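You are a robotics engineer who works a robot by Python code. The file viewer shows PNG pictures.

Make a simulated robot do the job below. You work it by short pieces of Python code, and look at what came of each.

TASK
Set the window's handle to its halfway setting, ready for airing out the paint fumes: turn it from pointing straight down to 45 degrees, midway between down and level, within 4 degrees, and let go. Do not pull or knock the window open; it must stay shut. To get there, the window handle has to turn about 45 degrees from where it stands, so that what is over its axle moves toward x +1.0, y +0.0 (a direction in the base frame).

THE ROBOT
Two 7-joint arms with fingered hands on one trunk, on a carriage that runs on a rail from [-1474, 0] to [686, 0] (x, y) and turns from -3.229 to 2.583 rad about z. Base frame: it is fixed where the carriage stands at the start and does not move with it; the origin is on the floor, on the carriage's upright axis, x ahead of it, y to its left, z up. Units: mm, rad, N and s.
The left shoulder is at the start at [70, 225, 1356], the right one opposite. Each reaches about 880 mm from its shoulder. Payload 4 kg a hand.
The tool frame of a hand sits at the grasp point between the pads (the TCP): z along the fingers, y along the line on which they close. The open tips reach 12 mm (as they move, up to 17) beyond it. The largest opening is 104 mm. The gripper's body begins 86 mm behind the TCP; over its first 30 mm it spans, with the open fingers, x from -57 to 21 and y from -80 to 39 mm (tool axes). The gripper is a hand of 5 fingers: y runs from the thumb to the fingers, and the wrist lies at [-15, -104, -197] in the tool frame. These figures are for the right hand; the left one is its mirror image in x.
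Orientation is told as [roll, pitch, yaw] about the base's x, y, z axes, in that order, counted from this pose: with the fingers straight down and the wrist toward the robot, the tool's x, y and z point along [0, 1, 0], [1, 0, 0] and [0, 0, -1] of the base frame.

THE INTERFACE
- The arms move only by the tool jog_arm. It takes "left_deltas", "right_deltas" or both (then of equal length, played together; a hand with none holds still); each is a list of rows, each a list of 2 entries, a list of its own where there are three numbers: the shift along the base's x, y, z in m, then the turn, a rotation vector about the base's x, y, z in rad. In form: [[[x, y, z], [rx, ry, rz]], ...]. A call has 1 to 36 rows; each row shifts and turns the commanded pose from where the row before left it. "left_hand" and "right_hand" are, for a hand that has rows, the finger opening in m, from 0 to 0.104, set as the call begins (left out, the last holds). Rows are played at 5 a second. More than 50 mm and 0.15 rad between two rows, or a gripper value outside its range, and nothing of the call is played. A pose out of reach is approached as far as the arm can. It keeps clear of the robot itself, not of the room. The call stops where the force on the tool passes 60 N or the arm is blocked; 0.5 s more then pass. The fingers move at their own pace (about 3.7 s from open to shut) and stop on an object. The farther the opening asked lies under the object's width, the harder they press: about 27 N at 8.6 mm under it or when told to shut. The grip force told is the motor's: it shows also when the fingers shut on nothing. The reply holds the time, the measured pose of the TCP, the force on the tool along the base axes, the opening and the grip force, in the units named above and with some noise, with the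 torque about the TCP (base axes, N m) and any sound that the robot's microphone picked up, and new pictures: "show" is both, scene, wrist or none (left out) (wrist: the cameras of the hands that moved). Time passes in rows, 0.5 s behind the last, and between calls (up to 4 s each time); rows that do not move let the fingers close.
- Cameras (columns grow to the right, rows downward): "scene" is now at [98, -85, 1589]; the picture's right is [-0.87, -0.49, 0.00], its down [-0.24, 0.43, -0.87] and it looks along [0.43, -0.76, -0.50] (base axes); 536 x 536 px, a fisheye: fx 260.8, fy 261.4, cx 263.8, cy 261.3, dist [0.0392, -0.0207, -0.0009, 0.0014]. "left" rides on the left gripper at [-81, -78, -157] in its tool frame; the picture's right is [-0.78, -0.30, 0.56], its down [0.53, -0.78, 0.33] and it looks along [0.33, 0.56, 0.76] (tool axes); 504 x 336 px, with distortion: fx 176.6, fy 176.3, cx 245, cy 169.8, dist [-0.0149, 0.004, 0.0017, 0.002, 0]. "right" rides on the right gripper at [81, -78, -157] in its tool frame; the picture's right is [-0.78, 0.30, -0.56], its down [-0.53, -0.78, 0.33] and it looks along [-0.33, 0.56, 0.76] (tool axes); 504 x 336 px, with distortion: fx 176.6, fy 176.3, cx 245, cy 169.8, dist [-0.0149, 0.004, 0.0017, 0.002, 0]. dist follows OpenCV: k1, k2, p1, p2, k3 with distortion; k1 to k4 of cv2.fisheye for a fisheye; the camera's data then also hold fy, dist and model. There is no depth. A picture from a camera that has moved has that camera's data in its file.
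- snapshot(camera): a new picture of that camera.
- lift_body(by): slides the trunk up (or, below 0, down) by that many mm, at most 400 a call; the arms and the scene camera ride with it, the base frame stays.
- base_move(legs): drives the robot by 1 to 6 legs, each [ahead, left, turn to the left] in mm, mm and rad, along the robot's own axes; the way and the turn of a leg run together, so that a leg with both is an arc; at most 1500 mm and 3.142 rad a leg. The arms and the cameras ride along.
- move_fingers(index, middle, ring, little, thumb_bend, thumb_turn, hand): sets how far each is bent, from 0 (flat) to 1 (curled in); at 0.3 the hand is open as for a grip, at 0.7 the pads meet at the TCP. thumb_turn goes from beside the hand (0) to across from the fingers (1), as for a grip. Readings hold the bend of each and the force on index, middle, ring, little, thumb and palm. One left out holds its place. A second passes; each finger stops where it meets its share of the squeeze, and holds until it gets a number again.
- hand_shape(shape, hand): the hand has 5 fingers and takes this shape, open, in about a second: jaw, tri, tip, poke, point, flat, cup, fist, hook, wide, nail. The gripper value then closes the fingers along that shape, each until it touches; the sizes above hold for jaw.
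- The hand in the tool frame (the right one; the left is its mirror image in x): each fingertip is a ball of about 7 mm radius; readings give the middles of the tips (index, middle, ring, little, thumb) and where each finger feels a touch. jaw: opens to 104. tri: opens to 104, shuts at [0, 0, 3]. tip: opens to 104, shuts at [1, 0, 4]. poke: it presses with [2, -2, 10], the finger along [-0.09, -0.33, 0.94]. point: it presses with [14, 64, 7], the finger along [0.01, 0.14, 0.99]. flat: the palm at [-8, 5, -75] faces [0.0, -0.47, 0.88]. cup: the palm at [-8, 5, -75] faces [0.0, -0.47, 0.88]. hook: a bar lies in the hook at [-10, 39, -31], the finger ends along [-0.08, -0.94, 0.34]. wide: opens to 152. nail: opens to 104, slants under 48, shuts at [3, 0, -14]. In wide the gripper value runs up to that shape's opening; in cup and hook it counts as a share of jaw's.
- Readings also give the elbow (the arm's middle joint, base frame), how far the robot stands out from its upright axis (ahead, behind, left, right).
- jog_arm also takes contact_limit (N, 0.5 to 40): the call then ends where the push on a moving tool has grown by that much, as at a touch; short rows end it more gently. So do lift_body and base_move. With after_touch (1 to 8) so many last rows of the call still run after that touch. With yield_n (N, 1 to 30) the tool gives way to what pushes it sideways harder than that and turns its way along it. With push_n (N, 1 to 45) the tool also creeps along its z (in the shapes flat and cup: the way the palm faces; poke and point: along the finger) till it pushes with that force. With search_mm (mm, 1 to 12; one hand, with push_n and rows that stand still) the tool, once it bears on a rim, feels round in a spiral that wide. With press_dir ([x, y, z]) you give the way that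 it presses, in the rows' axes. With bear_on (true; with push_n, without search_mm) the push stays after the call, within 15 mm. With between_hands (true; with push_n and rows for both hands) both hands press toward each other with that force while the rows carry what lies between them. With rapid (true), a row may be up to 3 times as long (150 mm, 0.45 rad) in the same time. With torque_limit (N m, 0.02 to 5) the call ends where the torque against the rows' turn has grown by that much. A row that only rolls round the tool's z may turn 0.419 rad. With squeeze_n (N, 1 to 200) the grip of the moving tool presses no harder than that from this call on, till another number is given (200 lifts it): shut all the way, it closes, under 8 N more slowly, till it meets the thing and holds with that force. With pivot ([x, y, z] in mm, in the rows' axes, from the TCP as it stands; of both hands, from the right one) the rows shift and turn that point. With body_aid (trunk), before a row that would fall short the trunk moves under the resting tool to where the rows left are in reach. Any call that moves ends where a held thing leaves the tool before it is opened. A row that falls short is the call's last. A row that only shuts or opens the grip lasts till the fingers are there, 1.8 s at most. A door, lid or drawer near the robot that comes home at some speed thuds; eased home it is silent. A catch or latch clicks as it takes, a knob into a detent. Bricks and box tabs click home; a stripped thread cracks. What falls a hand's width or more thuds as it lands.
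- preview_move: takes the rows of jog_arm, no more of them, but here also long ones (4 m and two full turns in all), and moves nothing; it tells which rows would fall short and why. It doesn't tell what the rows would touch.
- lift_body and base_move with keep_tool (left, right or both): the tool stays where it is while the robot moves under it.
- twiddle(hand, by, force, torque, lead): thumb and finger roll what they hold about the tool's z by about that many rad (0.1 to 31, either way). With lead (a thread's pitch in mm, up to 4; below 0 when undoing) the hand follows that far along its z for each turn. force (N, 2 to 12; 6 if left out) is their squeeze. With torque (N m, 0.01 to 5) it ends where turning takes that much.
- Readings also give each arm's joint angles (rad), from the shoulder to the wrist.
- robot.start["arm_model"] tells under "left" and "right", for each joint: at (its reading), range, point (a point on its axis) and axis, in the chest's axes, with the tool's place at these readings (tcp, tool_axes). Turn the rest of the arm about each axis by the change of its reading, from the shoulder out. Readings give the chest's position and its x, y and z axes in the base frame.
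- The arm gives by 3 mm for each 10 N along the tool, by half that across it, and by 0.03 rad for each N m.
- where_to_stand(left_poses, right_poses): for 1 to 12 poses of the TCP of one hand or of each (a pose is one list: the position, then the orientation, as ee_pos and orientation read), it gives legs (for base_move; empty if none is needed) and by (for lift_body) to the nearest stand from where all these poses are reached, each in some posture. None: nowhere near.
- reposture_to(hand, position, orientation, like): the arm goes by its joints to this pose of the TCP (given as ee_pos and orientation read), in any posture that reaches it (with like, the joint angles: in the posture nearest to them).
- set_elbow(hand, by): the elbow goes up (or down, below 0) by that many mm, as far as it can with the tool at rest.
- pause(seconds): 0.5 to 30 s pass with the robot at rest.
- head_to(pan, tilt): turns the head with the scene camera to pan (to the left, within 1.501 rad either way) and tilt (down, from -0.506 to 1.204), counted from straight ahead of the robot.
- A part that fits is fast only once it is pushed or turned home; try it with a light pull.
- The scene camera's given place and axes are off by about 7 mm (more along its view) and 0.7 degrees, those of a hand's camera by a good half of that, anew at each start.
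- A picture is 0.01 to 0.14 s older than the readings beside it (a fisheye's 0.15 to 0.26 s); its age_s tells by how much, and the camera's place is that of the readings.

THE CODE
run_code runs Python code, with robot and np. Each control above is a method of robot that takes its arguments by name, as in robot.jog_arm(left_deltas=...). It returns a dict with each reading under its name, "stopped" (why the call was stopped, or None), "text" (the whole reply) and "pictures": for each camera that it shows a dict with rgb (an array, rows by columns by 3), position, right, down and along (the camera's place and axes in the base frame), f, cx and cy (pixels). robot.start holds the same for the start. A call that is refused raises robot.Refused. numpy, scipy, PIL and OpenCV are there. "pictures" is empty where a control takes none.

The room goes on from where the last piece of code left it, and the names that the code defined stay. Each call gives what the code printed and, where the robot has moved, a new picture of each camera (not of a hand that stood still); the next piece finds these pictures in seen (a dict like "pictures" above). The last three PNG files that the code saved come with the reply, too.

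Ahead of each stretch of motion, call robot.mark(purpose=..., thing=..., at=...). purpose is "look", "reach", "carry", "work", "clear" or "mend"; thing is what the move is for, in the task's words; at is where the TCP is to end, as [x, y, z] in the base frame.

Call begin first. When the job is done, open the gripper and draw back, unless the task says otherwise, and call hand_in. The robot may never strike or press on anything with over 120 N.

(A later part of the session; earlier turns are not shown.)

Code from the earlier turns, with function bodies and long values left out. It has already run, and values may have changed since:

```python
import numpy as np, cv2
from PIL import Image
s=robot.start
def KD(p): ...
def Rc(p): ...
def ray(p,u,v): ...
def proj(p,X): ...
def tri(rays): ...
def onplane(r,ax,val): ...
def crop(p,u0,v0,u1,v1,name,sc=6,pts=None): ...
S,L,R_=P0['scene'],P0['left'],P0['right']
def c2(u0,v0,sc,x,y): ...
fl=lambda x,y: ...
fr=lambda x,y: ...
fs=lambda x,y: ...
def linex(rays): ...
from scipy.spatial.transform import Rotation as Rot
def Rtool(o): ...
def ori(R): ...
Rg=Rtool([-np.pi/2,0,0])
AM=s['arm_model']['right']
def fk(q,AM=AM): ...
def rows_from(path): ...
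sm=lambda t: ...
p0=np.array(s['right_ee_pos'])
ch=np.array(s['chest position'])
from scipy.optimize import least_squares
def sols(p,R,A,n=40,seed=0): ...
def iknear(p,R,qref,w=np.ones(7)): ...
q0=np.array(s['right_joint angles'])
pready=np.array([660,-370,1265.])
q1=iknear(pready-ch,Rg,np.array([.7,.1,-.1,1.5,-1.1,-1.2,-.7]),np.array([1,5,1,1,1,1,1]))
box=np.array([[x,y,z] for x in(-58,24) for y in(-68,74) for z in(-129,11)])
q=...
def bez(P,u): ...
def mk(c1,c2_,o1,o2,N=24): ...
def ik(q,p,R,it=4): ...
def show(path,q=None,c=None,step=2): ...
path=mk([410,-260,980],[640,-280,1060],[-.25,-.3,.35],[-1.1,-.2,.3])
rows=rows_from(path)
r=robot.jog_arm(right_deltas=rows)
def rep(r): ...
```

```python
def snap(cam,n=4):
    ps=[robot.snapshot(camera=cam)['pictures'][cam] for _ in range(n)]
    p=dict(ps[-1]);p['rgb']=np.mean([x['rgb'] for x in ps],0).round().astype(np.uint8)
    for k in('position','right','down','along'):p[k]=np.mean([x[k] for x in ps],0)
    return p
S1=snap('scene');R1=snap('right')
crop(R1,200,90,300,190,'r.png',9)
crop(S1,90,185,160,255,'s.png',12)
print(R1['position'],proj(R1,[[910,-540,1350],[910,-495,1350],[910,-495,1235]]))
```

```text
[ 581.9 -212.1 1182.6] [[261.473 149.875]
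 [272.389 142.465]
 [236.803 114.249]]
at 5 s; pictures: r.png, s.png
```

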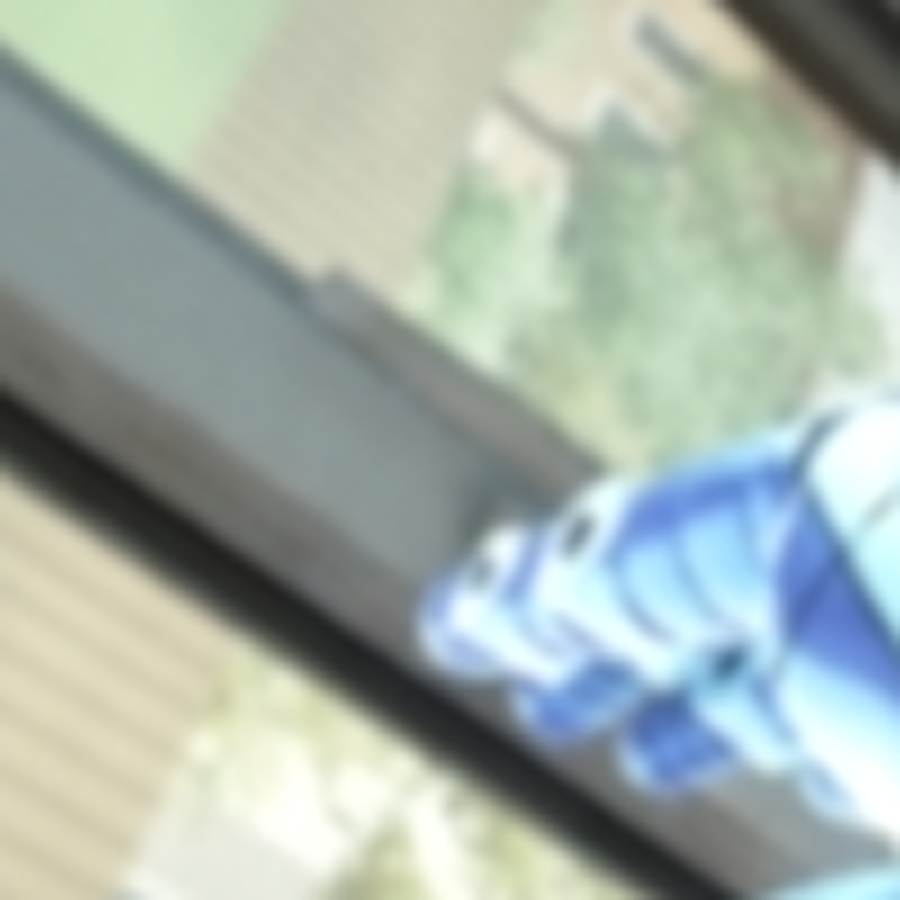

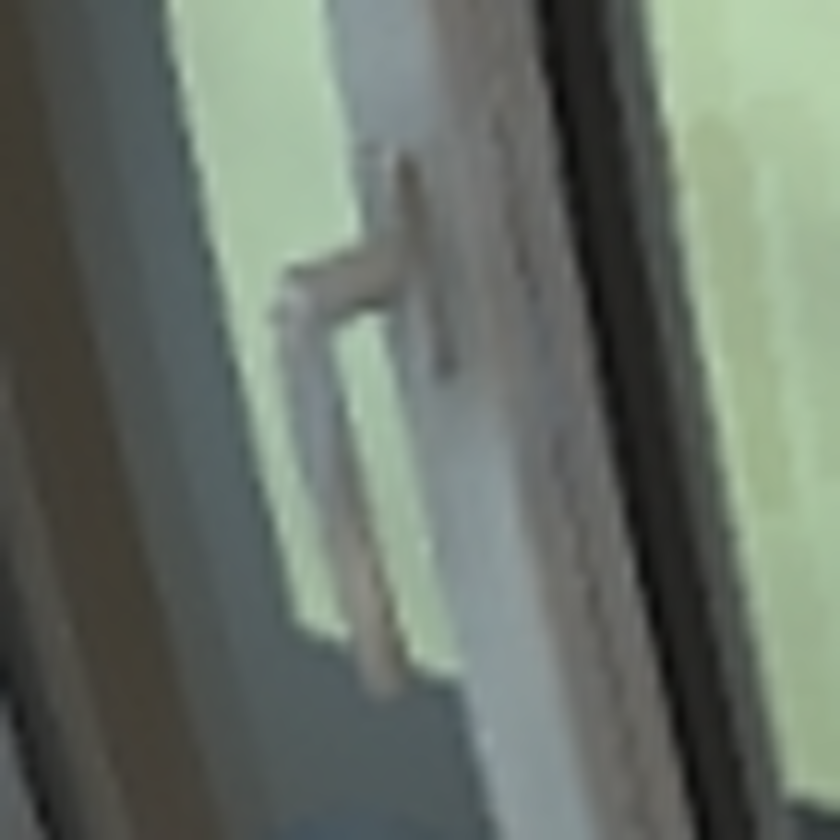

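```python
tipS1=c2(90,185,12,383,690);tipR1=c2(200,90,9,325,293)
print(tri([ray(S1,*tipS1),ray(R1,*tipR1)]))
print('glass corner',tri([fs(462,260),fl(818,148),fr(480,293),ray(R1,138.5,92)]))
print('glass corner R only',tri([fr(480,293),ray(R1,138.5,92)]))
# hand's fingertips as seen by scene camera
Rn=Rtool(r['right_orientation']);tips=np.array(r['right_fingertips'])@Rn.T+r['right_ee_pos']
crop(S1,70,240,160,330,'s.png',10,proj(S1,tips))
crop(R1,190,130,340,290,'r.png',6,proj(R1,tips))
```

```text
(array([ 882.711, -487.92 , 1241.373]), [2.9965192080396985, 2.9965192080398286])
glass corner (array([ 868.554, -580.653, 1035.407]), [14.930448065161443, 9.6154913420667, 11.590745968056298, 4.36117349295153])
glass corner R only (array([ 865.885, -585.856, 1037.768]), [6.194953178500041, 6.1949531784996035])
at 5 s; pictures: s.png, r.png
```

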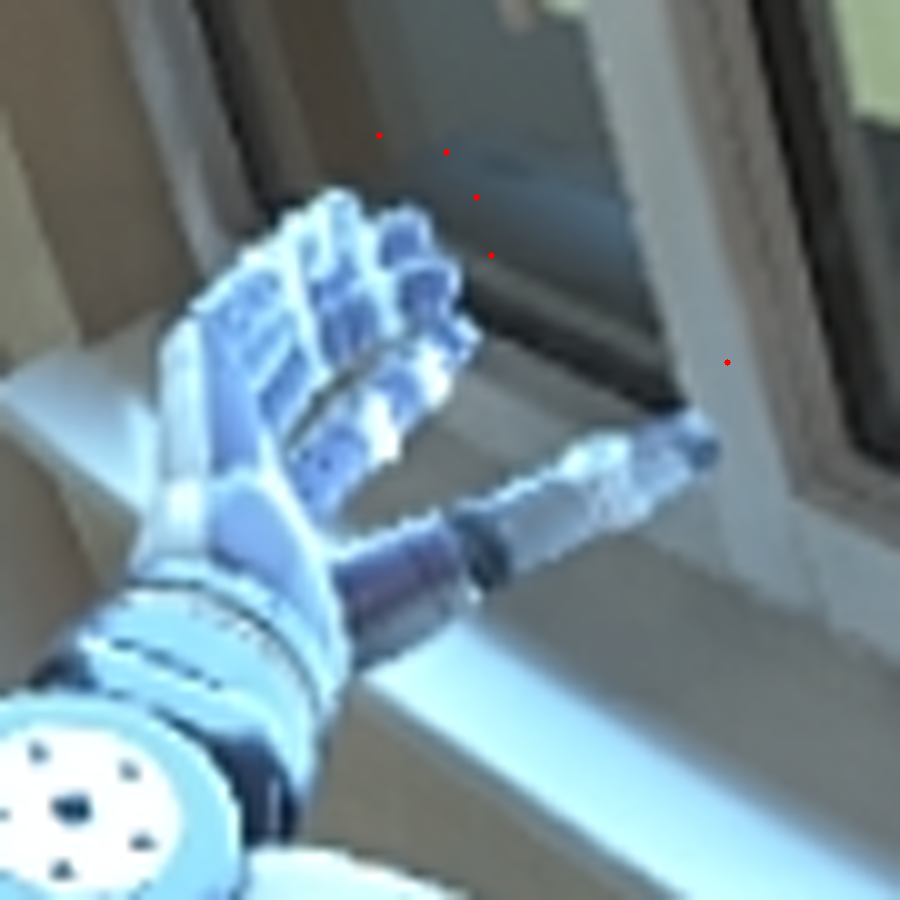

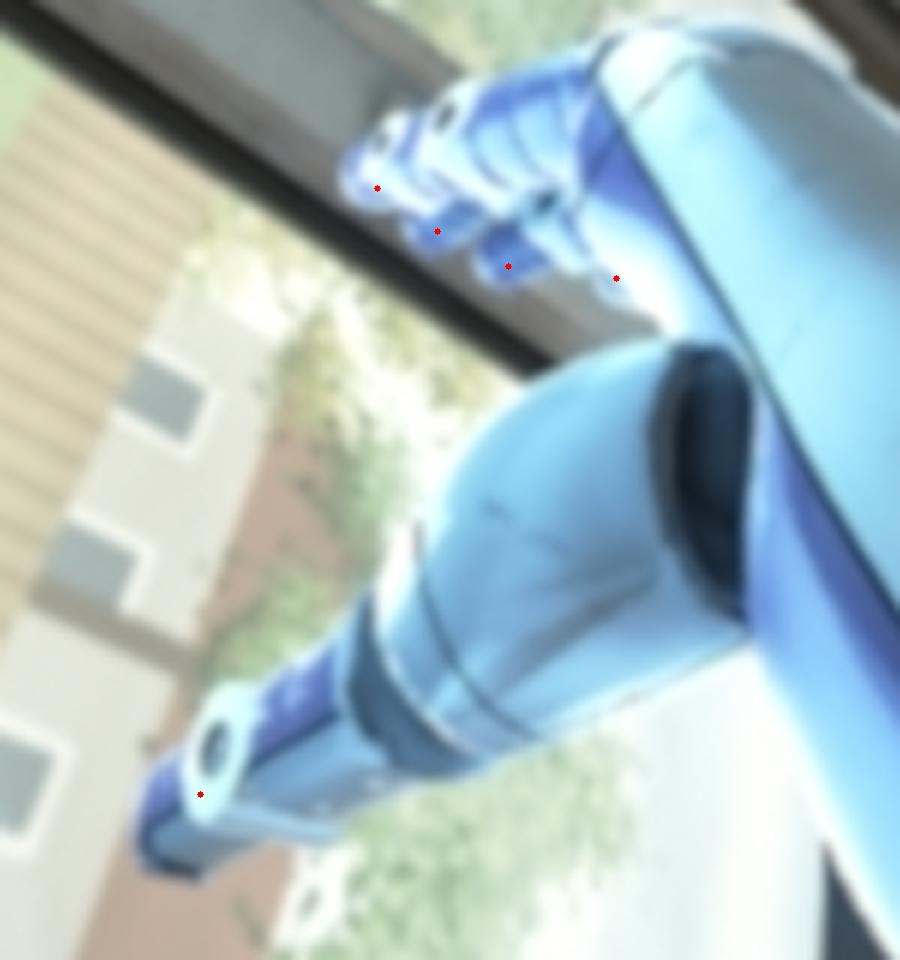

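```python
r1=r;tips1=tips
robot.mark(purpose="reach",thing="window handle",at=[890,-370,1264])
r=robot.base_move(legs=[[230,0,0]]);rep(r)
S2=snap('scene');R2=snap('right')
r2=r;tips2=np.array(r['right_fingertips'])@Rtool(r['right_orientation']).T+r['right_ee_pos']
crop(S2,70,200,190,320,'s.png',8,proj(S2,tips2))
crop(R2,100,120,340,336,'r.png',4)
```

```text
stopped: None
t: 7.6
right_ee_pos: [885.2, -369.5, 1265.5]
right_orientation: [-1.568, 0.003, 0.002]
right_contact_force: [-0.6, 0.2, -1.1]
right_ft_torque: [0.0, 0.01, 0.01]
right_gripper_width: 103.8
right_finger_force: 0.1
right_shape: jaw
right_bend: [0.3, 0.3, 0.3, 0.3, 0.3, 0.97]
right_finger forces: [0.0, 0.0, 0.0, 0.0, 0.0, 0.0]
right_fingertips: [[5.9, 58.2, 4.1], [-11.6, 58.8, 4.8], [-28.2, 58.1, -0.5], [-42.4, 57.0, -19.0], [0.2, -60.0, 2.0]]
right_joint angles: [0.785, 0.33, -0.552, 1.576, -0.845, -1.536, -0.508]
right_elbow: [536.7, -324.3, 1139.8]
trunk travel left (down, up): [-851.0, 89.0]
robot x, y, heading: [227.3, 1.8, 0.002]
stands out: [735.0, 1921.0, 341.0, 401.0]
chest position: [225.9, -0.2, 1355.2]
chest axes: [[1.0, 0.0, 0.0012], [0.0, 1.0, 0.0], [-0.0012, 0.0, 1.0]]
head pan, tilt: [-1.056, 0.52]
at 8 s; pictures: scene, right, left, s.png, r.png
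```

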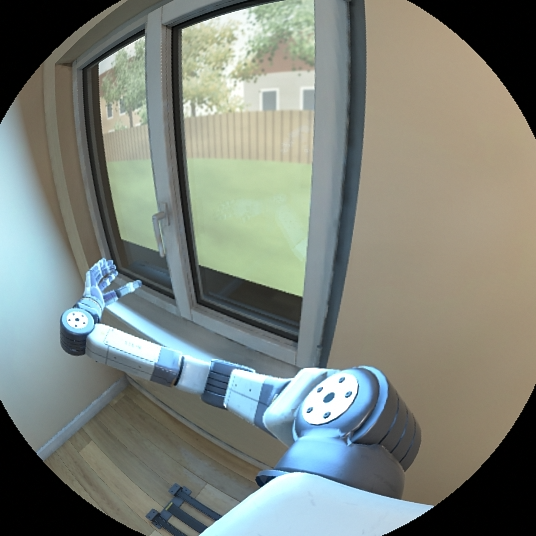

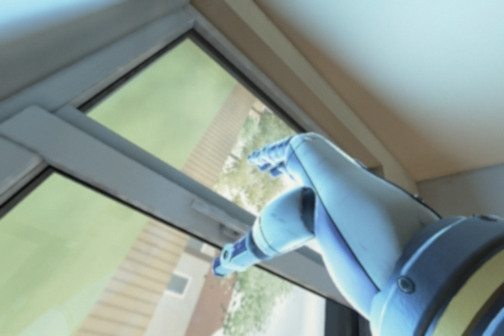

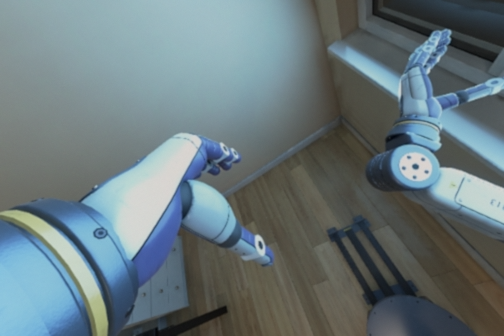

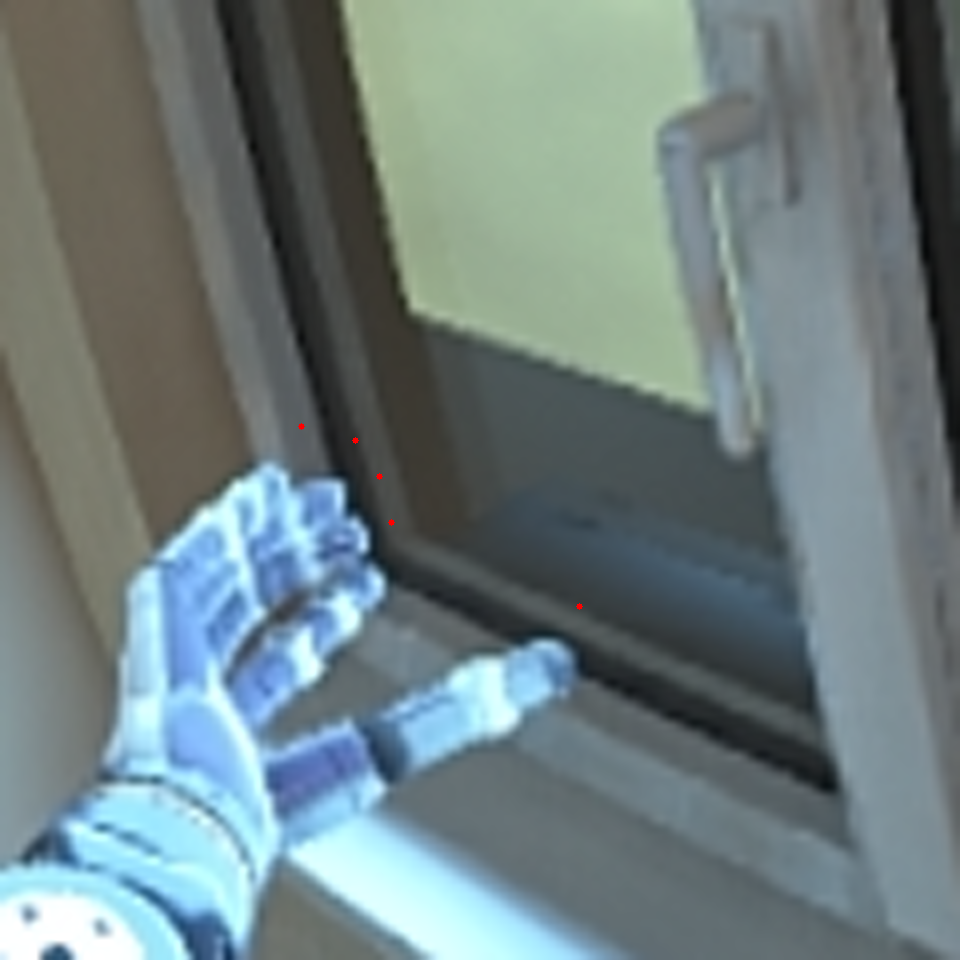

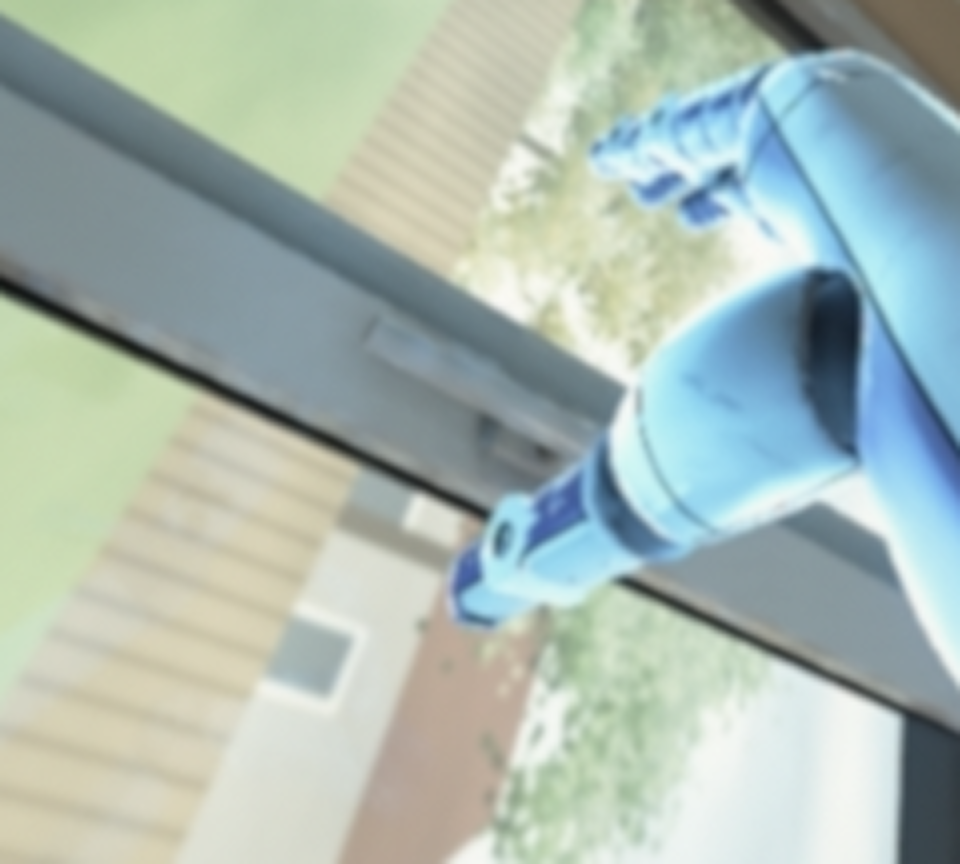

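```python
L2=snap('left')
V={'S1':S1,'S2':S2,'L0':L,'L2':L2,'R0':R_,'R1':R1,'R2':R2}
def sheet(items,name,h=12,sc=10,cols=5):
    T=[]
    for lab,vn,(u,v) in items:
        u=int(round(u));v=int(round(v))
        im=np.pad(V[vn]['rgb'],((60,60),(60,60),(0,0)))[v+60-h:v+61+h,u+60-h:u+61+h].astype(float)
        im=((im-im.min())/(np.ptp(im)+1e-6))**.8*255
        im=cv2.resize(im.astype(np.uint8),None,fx=sc,fy=sc,interpolation=cv2.INTER_CUBIC)
        c=int((h+.5)*sc);cv2.circle(im,(c,c),2,(255,0,0),-1)
        cv2.putText(im,f'{lab} {vn} {u},{v}',(4,16),0,.5,(255,255,0),1);im[0]=255;im[:,0]=255;T.append(im)
    while len(T)%cols:T.append(T[0]*0)
    Image.fromarray(np.vstack([np.hstack(T[i:i+cols]) for i in range(0,len(T),cols)])).save(name)
Image.fromarray(cv2.resize(S2['rgb'][0:400,40:400],None,fx=3,fy=3,interpolation=cv2.INTER_CUBIC)).save('s.png')
crop(L2,300,0,504,150,'l.png',5,proj(L2,tips2))
sheet([('A','S1',(155,284)),('A','S2',(197,303)),('A','L0',(456,36)),('A','R0',(372,73)),('A','R1',(139,92)),('A','R2',(50,166)),
('B','S1',(227,315)),('B','S2',(297,343)),('B','R0',(389,157)),('C','S1',(123,51)),('C','S2',(171,26)),
('D','S1',(95,260)),('D','R0',(351,29)),('D','R1',(218,11)),('D','R2',(192,29)),('D','L2',(373,14)),('D','L0',(340,2)),
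('E','S1',(69,279)),('E','L0',(306,32)),('E','L2',(328,48)),('E','R0',(322,9)),
('F','S1',(121,242)),('F','S2',(162,256)),('F','R1',(236,122)),('F','R2',(193,203))],'a.png')
```

```text
at 8 s; pictures: s.png, l.png, a.png
```

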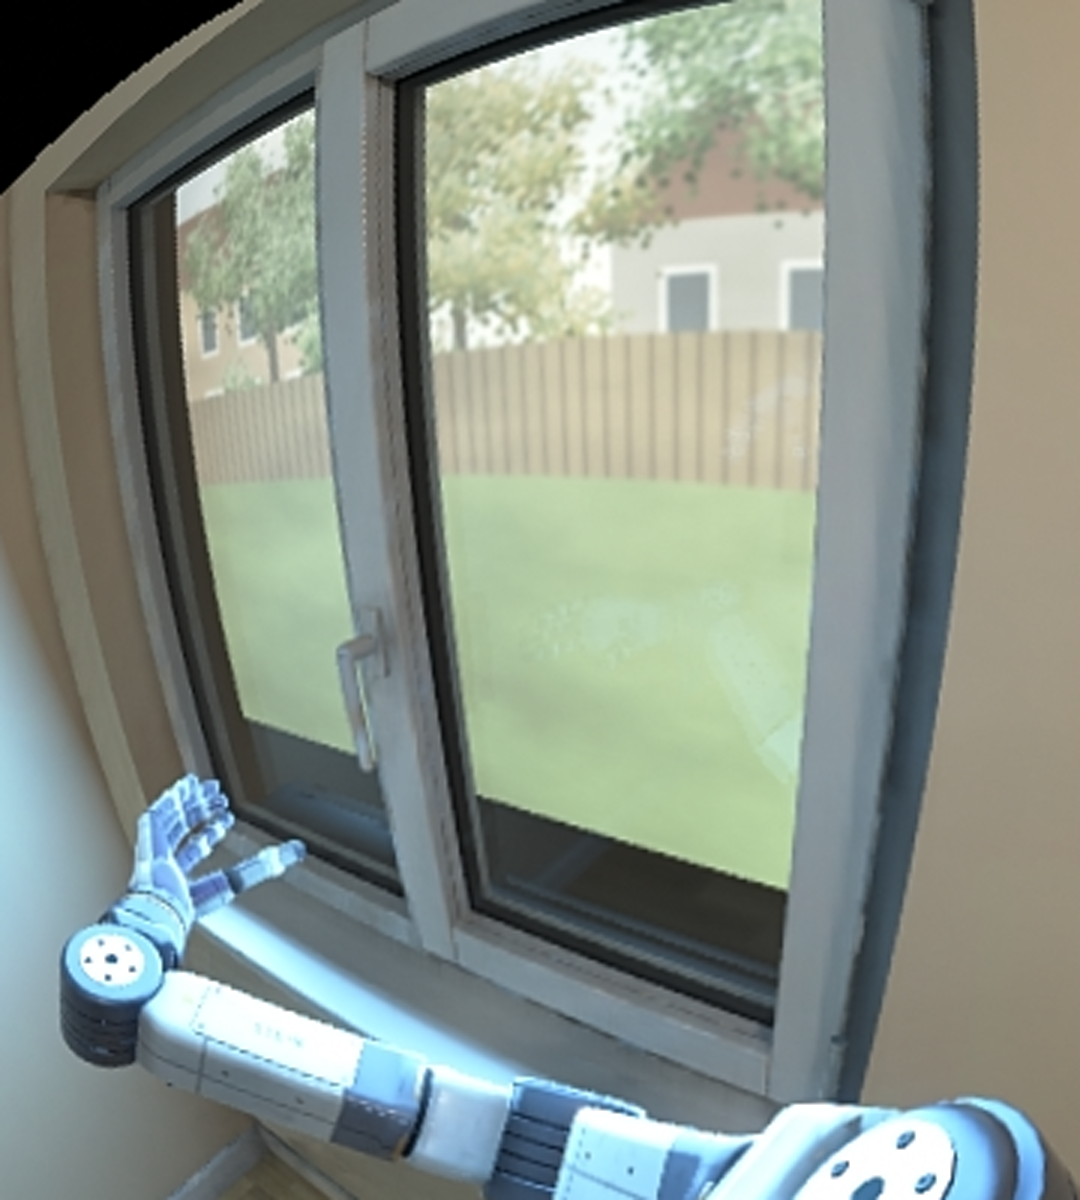

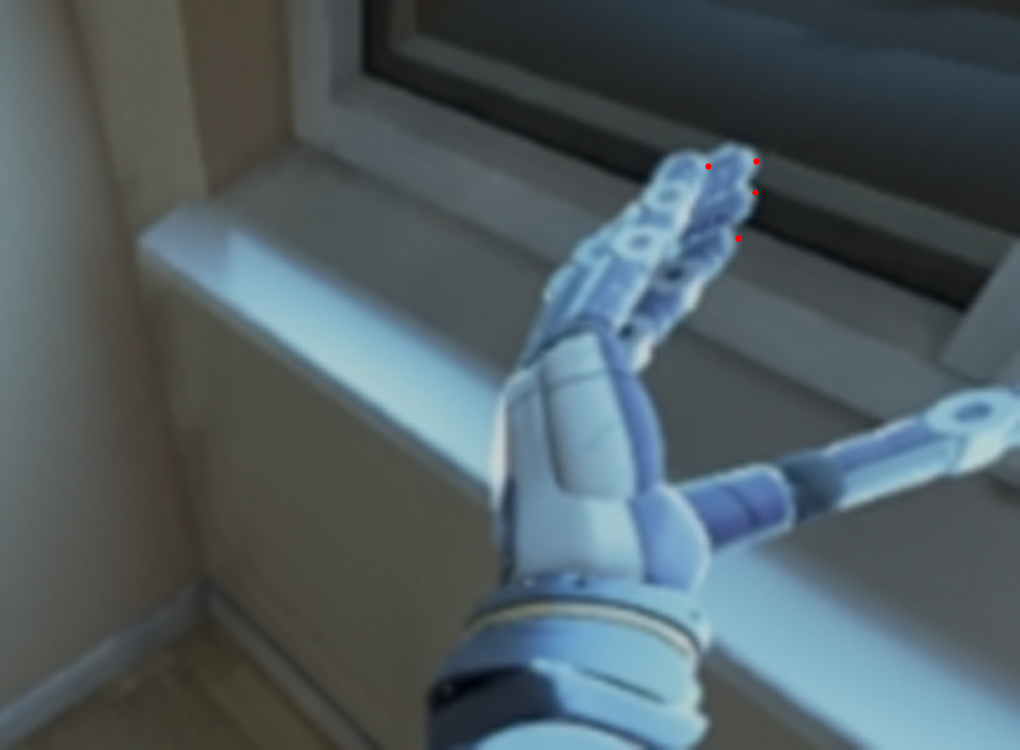

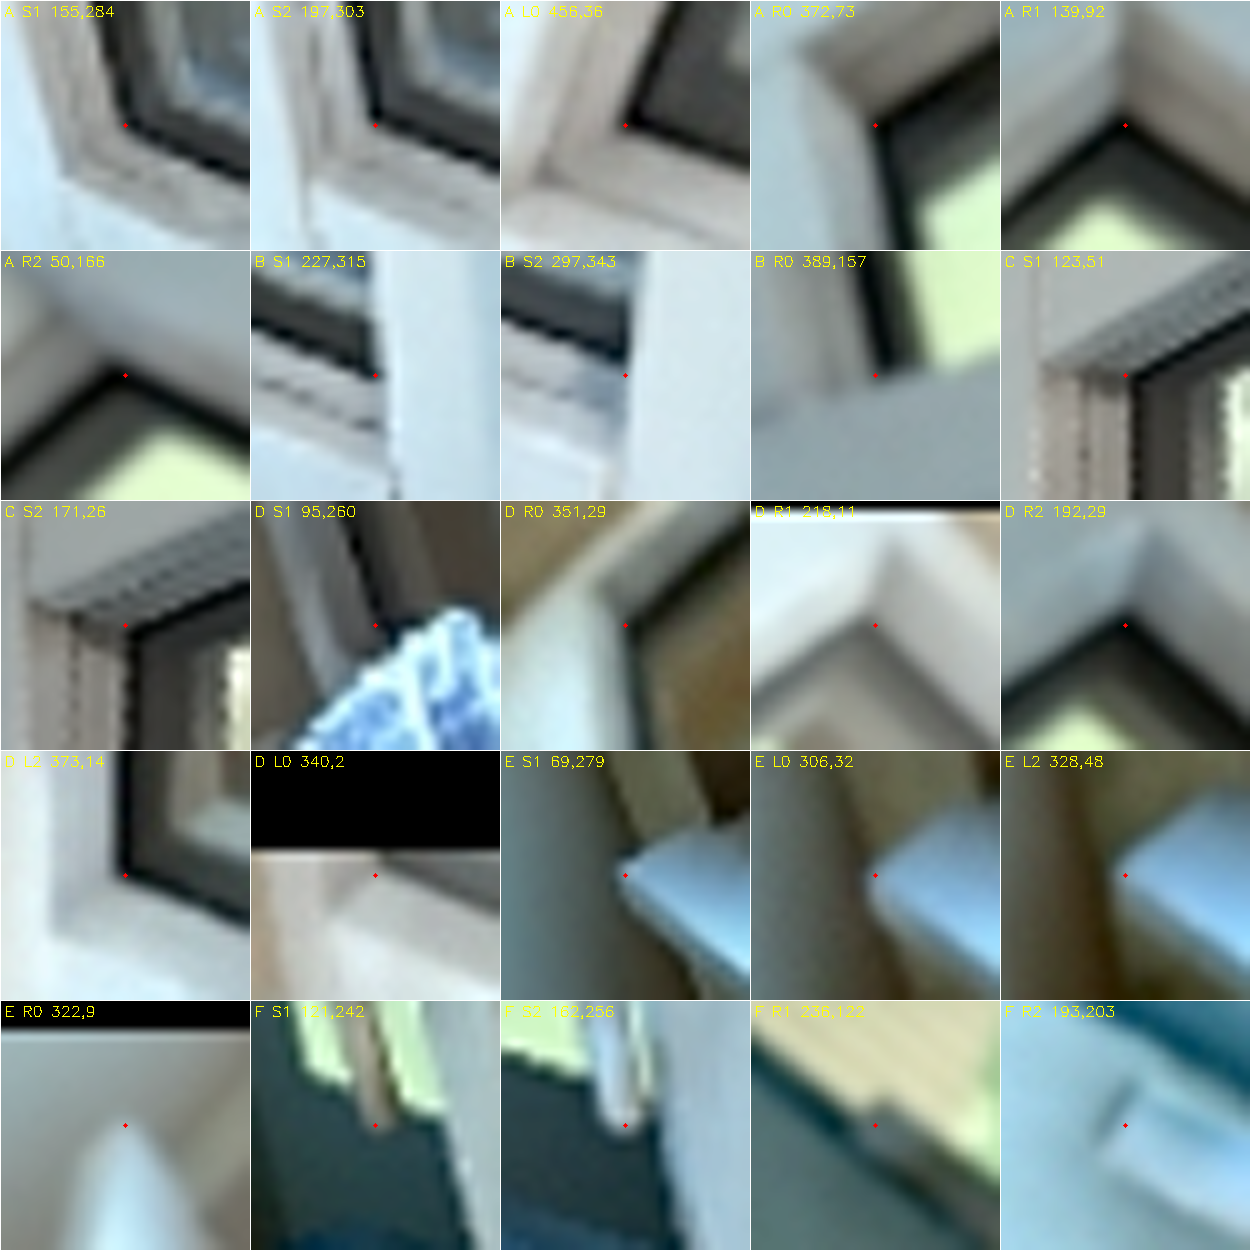

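```python
from scipy.ndimage import map_coordinates, gaussian_filter
V['S0']=S
obs={'A':{'S1':(154.9,284.2),'S2':(196.6,303.1),'L0':(455.7,36.3),'R0':(371.4,72.7),'R1':(138.9,91.0),'R2':(49.3,164.5)},
'C':{'S1':(123.3,51.3),'S2':(171.2,26.8)},
'D':{'S0':(94.8,259.5),'R0':(350.8,28.7),'R1':(217.2,10.2),'R2':(191.9,27.7),'L2':(371.9,14.1),'L0':(340,.3)},
'E':{'S1':(68.7,278.6),'L0':(305.6,32),'L2':(327,47.8),'R0':(322,8.5)},
'F':{'S1':(121.4,241.9),'S2':(161.8,255.7),'R1':(235.6,121.8),'R2':(192.5,202)}}
known=[('S2',tips2[i],c2(70,200,8,*uv),1.) for i,uv in enumerate([(368,585),(350,535),(325,495),(272,480),(555,662)])]
known+=[('S1',tips1[i],c2(70,240,10,*uv),1.) for i,uv in enumerate([(458,337),(438,280),(405,230),(340,208),(695,435)])]
known+=[('L2',tips2[i],c2(300,0,5,*uv),1.5) for i,uv in enumerate([(720,240),(738,195),(740,160),(690,168)])]
known+=[('R1',tips1[i],c2(190,130,6,*uv),2.) for i,uv in enumerate([(372,182),(435,225),(503,258)])]
def corr(p,c):
    q=dict(p);R=Rc(p);U,_,Wt=np.linalg.svd(R);R=U@Wt
    q['position']=p['position']+R@c[3:];R=R@Rot.from_rotvec(c[:3]).as_matrix()
    q['right'],q['down'],q['along']=R.T;return q
names=list(obs);edges=[]
def unpack(x):
    C={'S':x[0:6],'R':x[6:12],'L':x[12:18]};yaw=x[18];X={n:x[19+3*i:22+3*i] for i,n in enumerate(names)};return C,yaw,X
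def res(x,verbose=False):
    C,yaw,X=unpack(x);W={k:corr(v,C[k[0]]) for k,v in V.items()};out=[]
    ex=np.array([np.cos(yaw),np.sin(yaw),0]);ez=np.array([0,0,1.])
    for n in names:
        for vn,uv in obs[n].items():
            e=proj(W[vn],X[n])[0]-uv;out+=list(e/.6)
            if verbose:print(n,vn,e.round(1),end='; ')
    for vn,P,uv,sg in known:
        e=proj(W[vn],P)[0]-uv;out+=list(e/sg)
        if verbose:print('k',vn,e.round(1),end='; ')
    for vn,pn,dn,dc in edges:
        n=np.cross(X[pn]-W[vn]['position'],ez if dn=='z' else ex);n/=np.linalg.norm(n)
        e=(dc@Rc(W[vn]).T@n)*W[vn]['f'];out+=list(e/1.)
        if verbose:print('\nedge',vn,pn,dn,e.round(1),end='')
    out+=list((X['A'][:2]-X['C'][:2])/.3)
    for k,(a,b) in {'S':(.012,7),'R':(.007,4),'L':(.007,4)}.items(): out+=list(C[k][:3]/a)+list(C[k][3:]/b)
    out.append(yaw/.02)
    return np.array(out)
x=np.r_[np.zeros(19),np.concatenate([tri([ray(V[vn],*uv) for vn,uv in obs[n].items()])[0] for n in names])]
x=least_squares(res,x,x_scale='jac').x
C,yaw,X=unpack(x);W={k:corr(v,C[k[0]]) for k,v in V.items()}
def find_edge(vn,pn,dn,ts,dark):
    p=W[vn];g=p['rgb'].astype(float).mean(2);d=np.array([0,0,1.]) if dn=='z' else np.array([1.,0,0]);pts=[]
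    for t in ts:
        P=X[pn]+d*t;a,b,c=proj(p,[P,P+d,P+np.array(dark)])
        if not(6<a[0]<g.shape[1]-6 and 6<a[1]<g.shape[0]-6):continue
        tt=(b-a)/np.linalg.norm(b-a);n=np.array([-tt[1],tt[0]]);n*=np.sign(n@(c-a))
        ss=np.arange(-3.5,3.6,.1)
        pr=np.mean([map_coordinates(g,(a+k*tt+ss[:,None]*n).T[::-1],order=3) for k in(-2,-1,0,1,2)],0)
        gr=np.gradient(pr,.1);i=gr.argmin()
        if gr[i]<-12 and 3<i<len(ss)-4 and pr.min()<60: pts.append(a+ss[i]*n)
    if pts: edges.append((vn,pn,dn,np.array([np.linalg.solve(Rc(V[vn]),ray(V[vn],*uv)[1]) for uv in pts])))
for vn in('S1','S2','R0','R1','R2'):
    find_edge(vn,'A','z',np.linspace(30,900 if vn[0]=='S' else 290,9),[-1,0,0])
    find_edge(vn,'A','x',-np.linspace(20,330,7),[0,0,1])
for vn in('S1','S2'): find_edge(vn,'C','x',-np.linspace(20,330,7),[0,0,-1])
for vn in('S1','S2','R1','R2'): find_edge(vn,'D','z',np.linspace(80,850,9),[-1,0,0])
for vn in('S0','R1','R2'): find_edge(vn,'D','x',-np.linspace(20,330,7),[0,0,1])
find_edge('R2','A','z',np.linspace(430,560,5),[-1,0,0])
sol=least_squares(res,x,x_scale='jac',loss='soft_l1',f_scale=1.5);x=sol.x
C,yaw,X=unpack(x);W={k:corr(v,C[k[0]]) for k,v in V.items()}
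res(x,True);print();print(C,yaw);print(X)
print(np.sqrt(np.diag(np.linalg.inv(sol.jac.T@sol.jac)))[18:])
```

```text
A S1 [0.2 0.4]; A S2 [-0.2 -0.2]; A L0 [ 0.1 -0.4]; A R0 [-0.4 -0.2]; A R1 [0.2 0. ]; A R2 [-0.8 -0.1]; C S1 [ 0.4 -0.7]; C S2 [-0.6  0.5]; D S0 [0.2 0.6]; D R0 [0.5 0.1]; D R1 [0. 0.]; D R2 [ 0.  -0.9]; D L2 [-0.  -0.3]; D L0 [0.4 0.5]; E S1 [-0.4  0.1]; E L0 [-0.2  0.3]; E L2 [ 0.2 -0.1]; E R0 [0.3 0.2]; F S1 [ 0.2 -0.3]; F S2 [-0.   0.1]; F R1 [ 0.  -0.2]; F R2 [0.  0.1]; k S2 [-0.5 -0.6]; k S2 [ 0.1 -0.2]; k S2 [0.2 0.3]; k S2 [-0.1  0.5]; k S2 [-0.2  0.6]; k S1 [-0.1 -1. ]; k S1 [ 0.3 -1.1]; k S1 [ 0.5 -0.6]; k S1 [ 0.2 -0.1]; k S1 [-0.   0.3]; k L2 [-0.3  0.1]; k L2 [-0.5  0.1]; k L2 [-0.7  0.7]; k L2 [0.  0.1]; k R1 [ 0.2 -0.5]; k R1 [ 0.  -0.2]; k R1 [0.9 0.4]; 
edge S1 A z [-0.5 -0.2 -0.4 -0.2 -0.1 -0.2 -0.4 -0.3]
edge S1 A x [-0.4 -0.3 -0.2  0.1 -0.   0.  -0. ]
edge S2 A z [-0.1 -0.2  0.  -0.2  0.3  0.1  0.3  0.2]
edge S2 A x [-0.   0.1  0.2  0.2  0.3  0.4  0.2]
edge R0 A z [0.3 0.2 0.3 0.3 0.2 0.2]
edge R0 A x [-0.  -0.  -0.   0.1  0.2  0.2  0.3]
edge R1 A z [-0.2 -0.1 -0.1 -0.1 -0.1 -0.1 -0.2 -0.  -0. ]
edge R1 A x [-0.7 -0.7 -0.7 -0.7 -0.7 -0.7]
edge R2 A z [-0.1 -0.1 -0.   0.1  0.2  0.2  0.2  0.2  0.2]
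edge R2 A x [0.1]
edge S1 C x [-0.2 -0.3 -0.3 -0.3 -0.3 -0.3 -0.3]
edge S2 C x [0.5 0.5 0.5 0.5]
edge S1 D z [-0.1 -0.1  0.1 -0.   0.1  0.   0.1  0.2 -0. ]
edge S2 D z [-0.1 -0.   0.2  0.2  0.2  0.2  0.3  0.2  0.3]
edge R1 D z [-0.2 -0.2 -0.1 -0.2 -0.2 -0.2 -0.2 -0.2 -0.2]
edge R2 D z [ 0.1  0.1  0.1  0.1  0.1 -0.1]
edge S0 D x [-0.1 -0.3 -0.2 -0.1 -0.1 -0.1  0.1]
edge R1 D x [-0.5 -0.5 -0.5 -0.5 -0.5 -0.5 -0.5]
edge R2 D x [ 0.1 -0.   0.1  0.1  0.1  0.2  0.3]
edge R2 A z [0.3 0.3]
{'S': array([ 0.011,  0.008,  0.011,  0.374, -7.975,  7.5  ]), 'R': array([-0.008, -0.   , -0.002,  1.141, -0.105,  6.56 ]), 'L': array([-0.001,  0.016,  0.001, -0.513, -0.065,  3.485])} -0.006173901868154152
{'A': array([ 876.674, -596.37 , 1033.894]), 'C': array([ 876.659, -596.374, 1892.757]), 'D': array([1463.832, -610.522,  986.011]), 'E': array([1540.1  , -440.842,  930.671]), 'F': array([ 907.828, -518.279, 1249.022])}
[0.006 1.777 1.314 1.32  1.801 1.343 3.715 6.005 3.273 2.193 8.643 3.273
 3.696 1.887 1.859 1.149]
at 8 s; pictures: none, as the robot has not moved
```

```python
def crop2(p,u0,v0,u1,v1,sc,pts=None,segs=None,lo=None,hi=None):
    im=p['rgb'][v0:v1,u0:u1].astype(float)
    lo=im.min() if lo is None else lo;hi=im.max() if hi is None else hi
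    im=np.clip(cv2.resize((im-lo)/(hi-lo)*255,None,fx=sc,fy=sc,interpolation=cv2.INTER_CUBIC),0,255).astype(np.uint8)
    T=lambda uv:(int((uv[0]-u0+.5)*sc),int((uv[1]-v0+.5)*sc))
    for P in (pts if pts is not None else []): cv2.circle(im,T(proj(p,P)[0]),3,(255,0,0),-1)
    for a,b in (segs or []): cv2.line(im,T(proj(p,a)[0]),T(proj(p,b)[0]),(255,0,0),1)
    return im
Image.fromarray(crop2(W['S2'],140,195,185,265,15,lo=50,hi=200)).save('s.png')
Image.fromarray(crop2(W['R2'],180,185,265,250,12,lo=70,hi=170)).save('r.png')
print('neck outer',onplane(ray(W['S2'],*c2(70,200,8,682,143)),1,-518),onplane(ray(W['S1'],*c2(90,185,12,300,303)),1,-518))
print('neck inner',onplane(ray(W['S2'],*c2(70,200,8,752,115)),0,908))
print('sash face',tri([ray(W['S1'],149,289.3),ray(W['S2'],190,309),ray(W['R0'],364.3,65.5),ray(W['L0'],442,45.7)]))
```

```text
neck outer [ 905.941 -518.    1369.882] [ 905.576 -518.    1367.455]
neck inner [ 908.    -552.517 1368.458]
sash face (array([ 876.839, -562.608, 1030.843]), [0.29124564268237985, 0.931550317840654, 0.905128302345803, 0.265568865504471])
at 8 s; pictures: s.png, r.png
```

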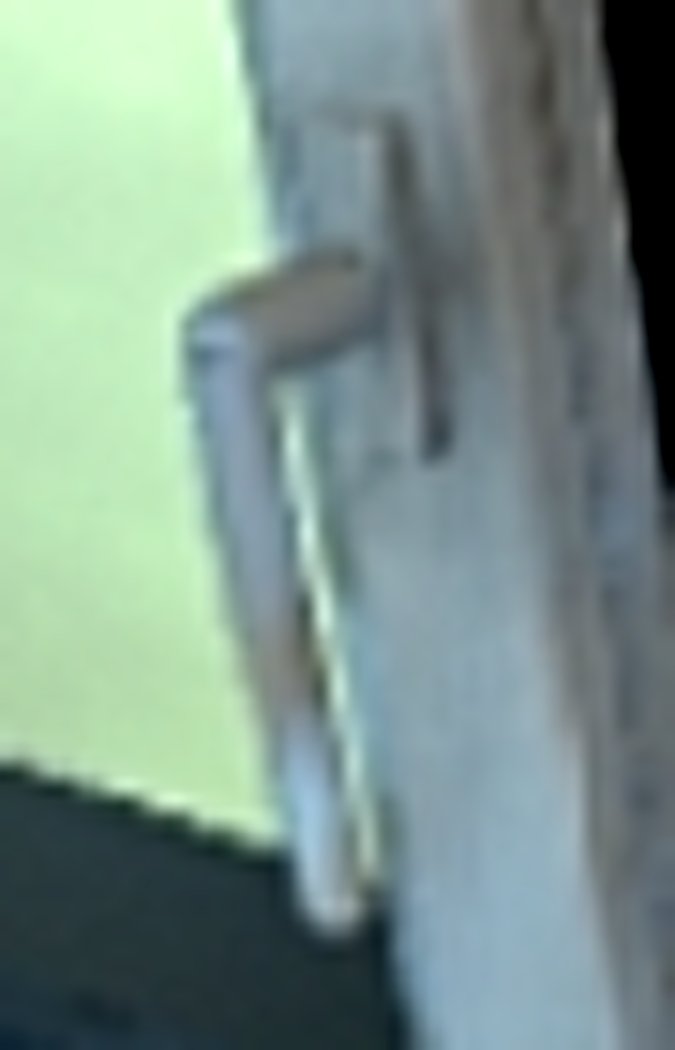

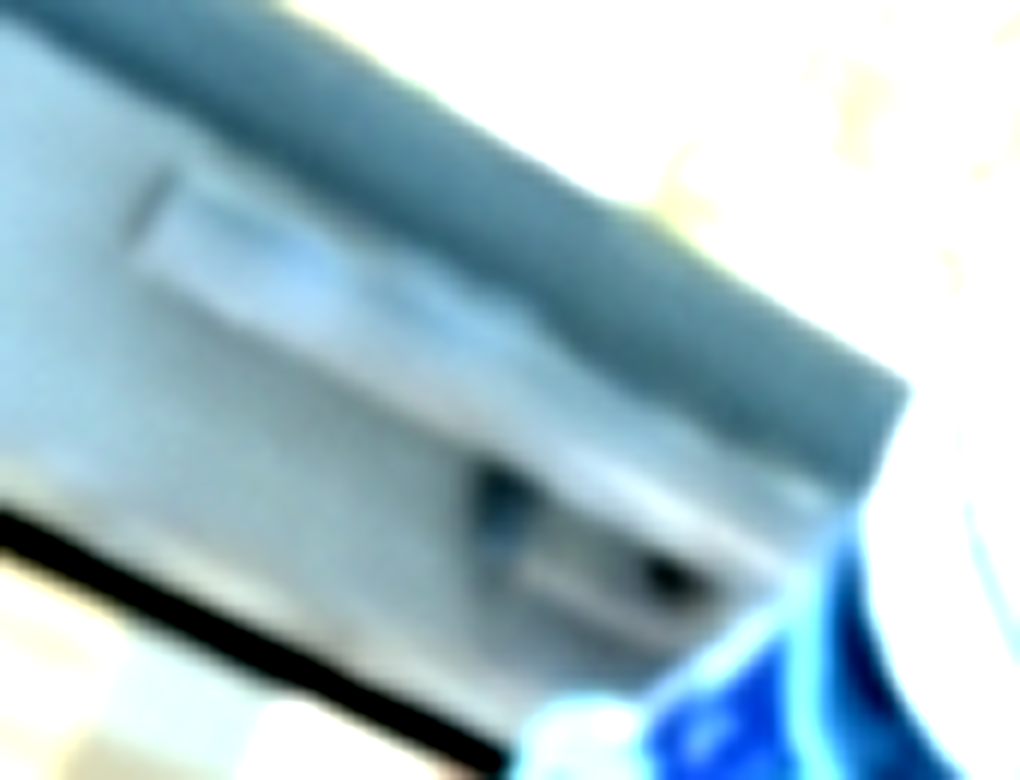

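```python
g=lambda x_,y_:ray(W['S2'],*c2(140,195,15,x_,y_))
print('rose top/bottom near edge',onplane(g(378,128),1,-555),onplane(g(420,468),1,-555),'far top',onplane(g(295,108),1,-555))
g=lambda x_,y_:ray(W['R2'],*c2(180,185,12,x_,y_))
print('lever edges',[onplane(g(*uv),1,-517).round(1) for uv in[(185,172),(140,265),(520,315),(470,440),(830,490),(770,585)]])
AX=np.array([907.5,-517,1368.])
def lever(th,w=9,t=5,l=120):
    Q=Rot.from_rotvec([0,th,0]).as_matrix()
    c=lambda a,b,z:AX+Q@np.array([a*w,b*t,z])
    sg=[(c(a,b,-l),c(a,b,0)) for a in(-1,1) for b in(-1,1)]
    for z in(-l,0): sg+=[(c(-1,-1,z),c(1,-1,z)),(c(1,-1,z),c(1,1,z)),(c(1,1,z),c(-1,1,z)),(c(-1,1,z),c(-1,-1,z))]
    return sg+[(AX,AX+[0,-38,0])]
Image.fromarray(np.hstack([crop2(W['S2'],140,195,185,265,10,segs=lever(0),lo=50,hi=200),crop2(W['R2'],180,180,265,250,10,segs=lever(0),lo=70,hi=170),crop2(W['R1'],225,100,275,170,10,segs=lever(0),lo=60,hi=200)])).save('a.png')
def pose(r):return np.array(r['right_ee_pos']),Rtool(r['right_orientation'])
pg=AX+[0,1,-92]
pa,Ra=pose(r)
appr=[(bez([pa,[pg[0],-420,pg[2]],[pg[0],-460,pg[2]],pg],sm(t)),Rg) for t in np.linspace(0,1,13)]
turn=[(AX+Rot.from_rotvec([0,a,0]).apply(pg-AX),Rot.from_rotvec([0,a,0]).as_matrix()@Rg) for a in np.linspace(0,.85,9)[1:]]
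back=[(turn[-1][0]+[0,d,0],turn[-1][1]) for d in(30,60,90,120,150)]
show(appr+turn+back,r['right_joint angles'],r['chest position'])
print(robot.preview_move(right_deltas=rows_from(appr+turn+back))['text'])
```

```text
rose top/bottom near edge [ 898.259 -555.    1401.088] [ 901.41  -555.    1332.156] far top [ 922.606 -555.    1402.774]
lever edges [array([ 914.4, -517. , 1249.9]), array([ 899.5, -517. , 1250.3]), array([ 920.1, -517. , 1306.7]), array([ 899.5, -517. , 1306.7]), array([ 919.8, -517. , 1369.3]), array([ 901.3, -517. , 1363.7])]
[ 885. -370. 1266.] [ 0.79  0.33 -0.55  1.58 -0.85 -1.54 -0.51] el [ 538. -325. 1138.] ymin -380.0 zmin 1242.0 0.0
[ 890. -381. 1268.] [ 0.79  0.35 -0.54  1.56 -0.83 -1.52 -0.51] el [ 538. -330. 1141.] ymin -392.0 zmin 1244.0 0.0
[ 898. -407. 1272.] [ 0.8   0.38 -0.51  1.53 -0.79 -1.46 -0.5 ] el [ 538. -343. 1147.] ymin -418.0 zmin 1248.0 0.0
[ 905. -441. 1275.] [ 0.81  0.43 -0.48  1.51 -0.75 -1.4  -0.5 ] el [ 535. -359. 1152.] ymin -452.0 zmin 1251.0 0.0
[ 907. -475. 1276.] [ 0.81  0.48 -0.44  1.48 -0.71 -1.34 -0.49] el [ 528. -376. 1157.] ymin -486.0 zmin 1252.0 0.0
[ 907. -504. 1276.] [ 0.8   0.53 -0.41  1.47 -0.68 -1.29 -0.49] el [ 522. -389. 1161.] ymin -515.0 zmin 1252.0 0.0
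[ 908. -516. 1276.] [ 0.8   0.55 -0.4   1.45 -0.66 -1.27 -0.48] el [ 519. -395. 1162.] ymin -527.0 zmin 1252.0 0.0
[ 888. -516. 1278.] [ 0.8   0.58 -0.39  1.53 -0.51 -1.39 -0.73] el [ 517. -404. 1168.] ymin -527.0 zmin 1239.0 0.0
[ 870. -516. 1284.] [ 0.84  0.6  -0.39  1.58 -0.39 -1.54 -0.96] el [ 520. -410. 1178.] ymin -527.0 zmin 1232.0 0.0
[ 853. -516. 1294.] [ 0.89  0.61 -0.4   1.59 -0.3  -1.69 -1.16] el [ 528. -414. 1192.] ymin -527.0 zmin 1231.0 0.0
[ 838. -516. 1307.] [ 0.97  0.62 -0.43  1.57 -0.23 -1.84 -1.35] el [ 538. -415. 1210.] ymin -527.0 zmin 1236.0 0.0
[ 838. -456. 1307.] [ 0.99  0.52 -0.5   1.6  -0.3  -1.94 -1.32] el [ 556. -387. 1206.] ymin -467.0 zmin 1236.0 0.0
[ 838. -396. 1307.] [ 1.02  0.42 -0.57  1.61 -0.37 -2.01 -1.29] el [ 574. -353. 1205.] ymin -407.0 zmin 1236.0 0.031
every row is in reach
right fingertips at the last pose, as now bent (base frame): [[874.0, -369.0, 1258.0], [887.0, -370.0, 1269.0], [900.0, -366.0, 1280.0], [910.0, -347.0, 1291.0], [801.0, -368.0, 1351.0]]
at 8 s; pictures: scene, a.png
```

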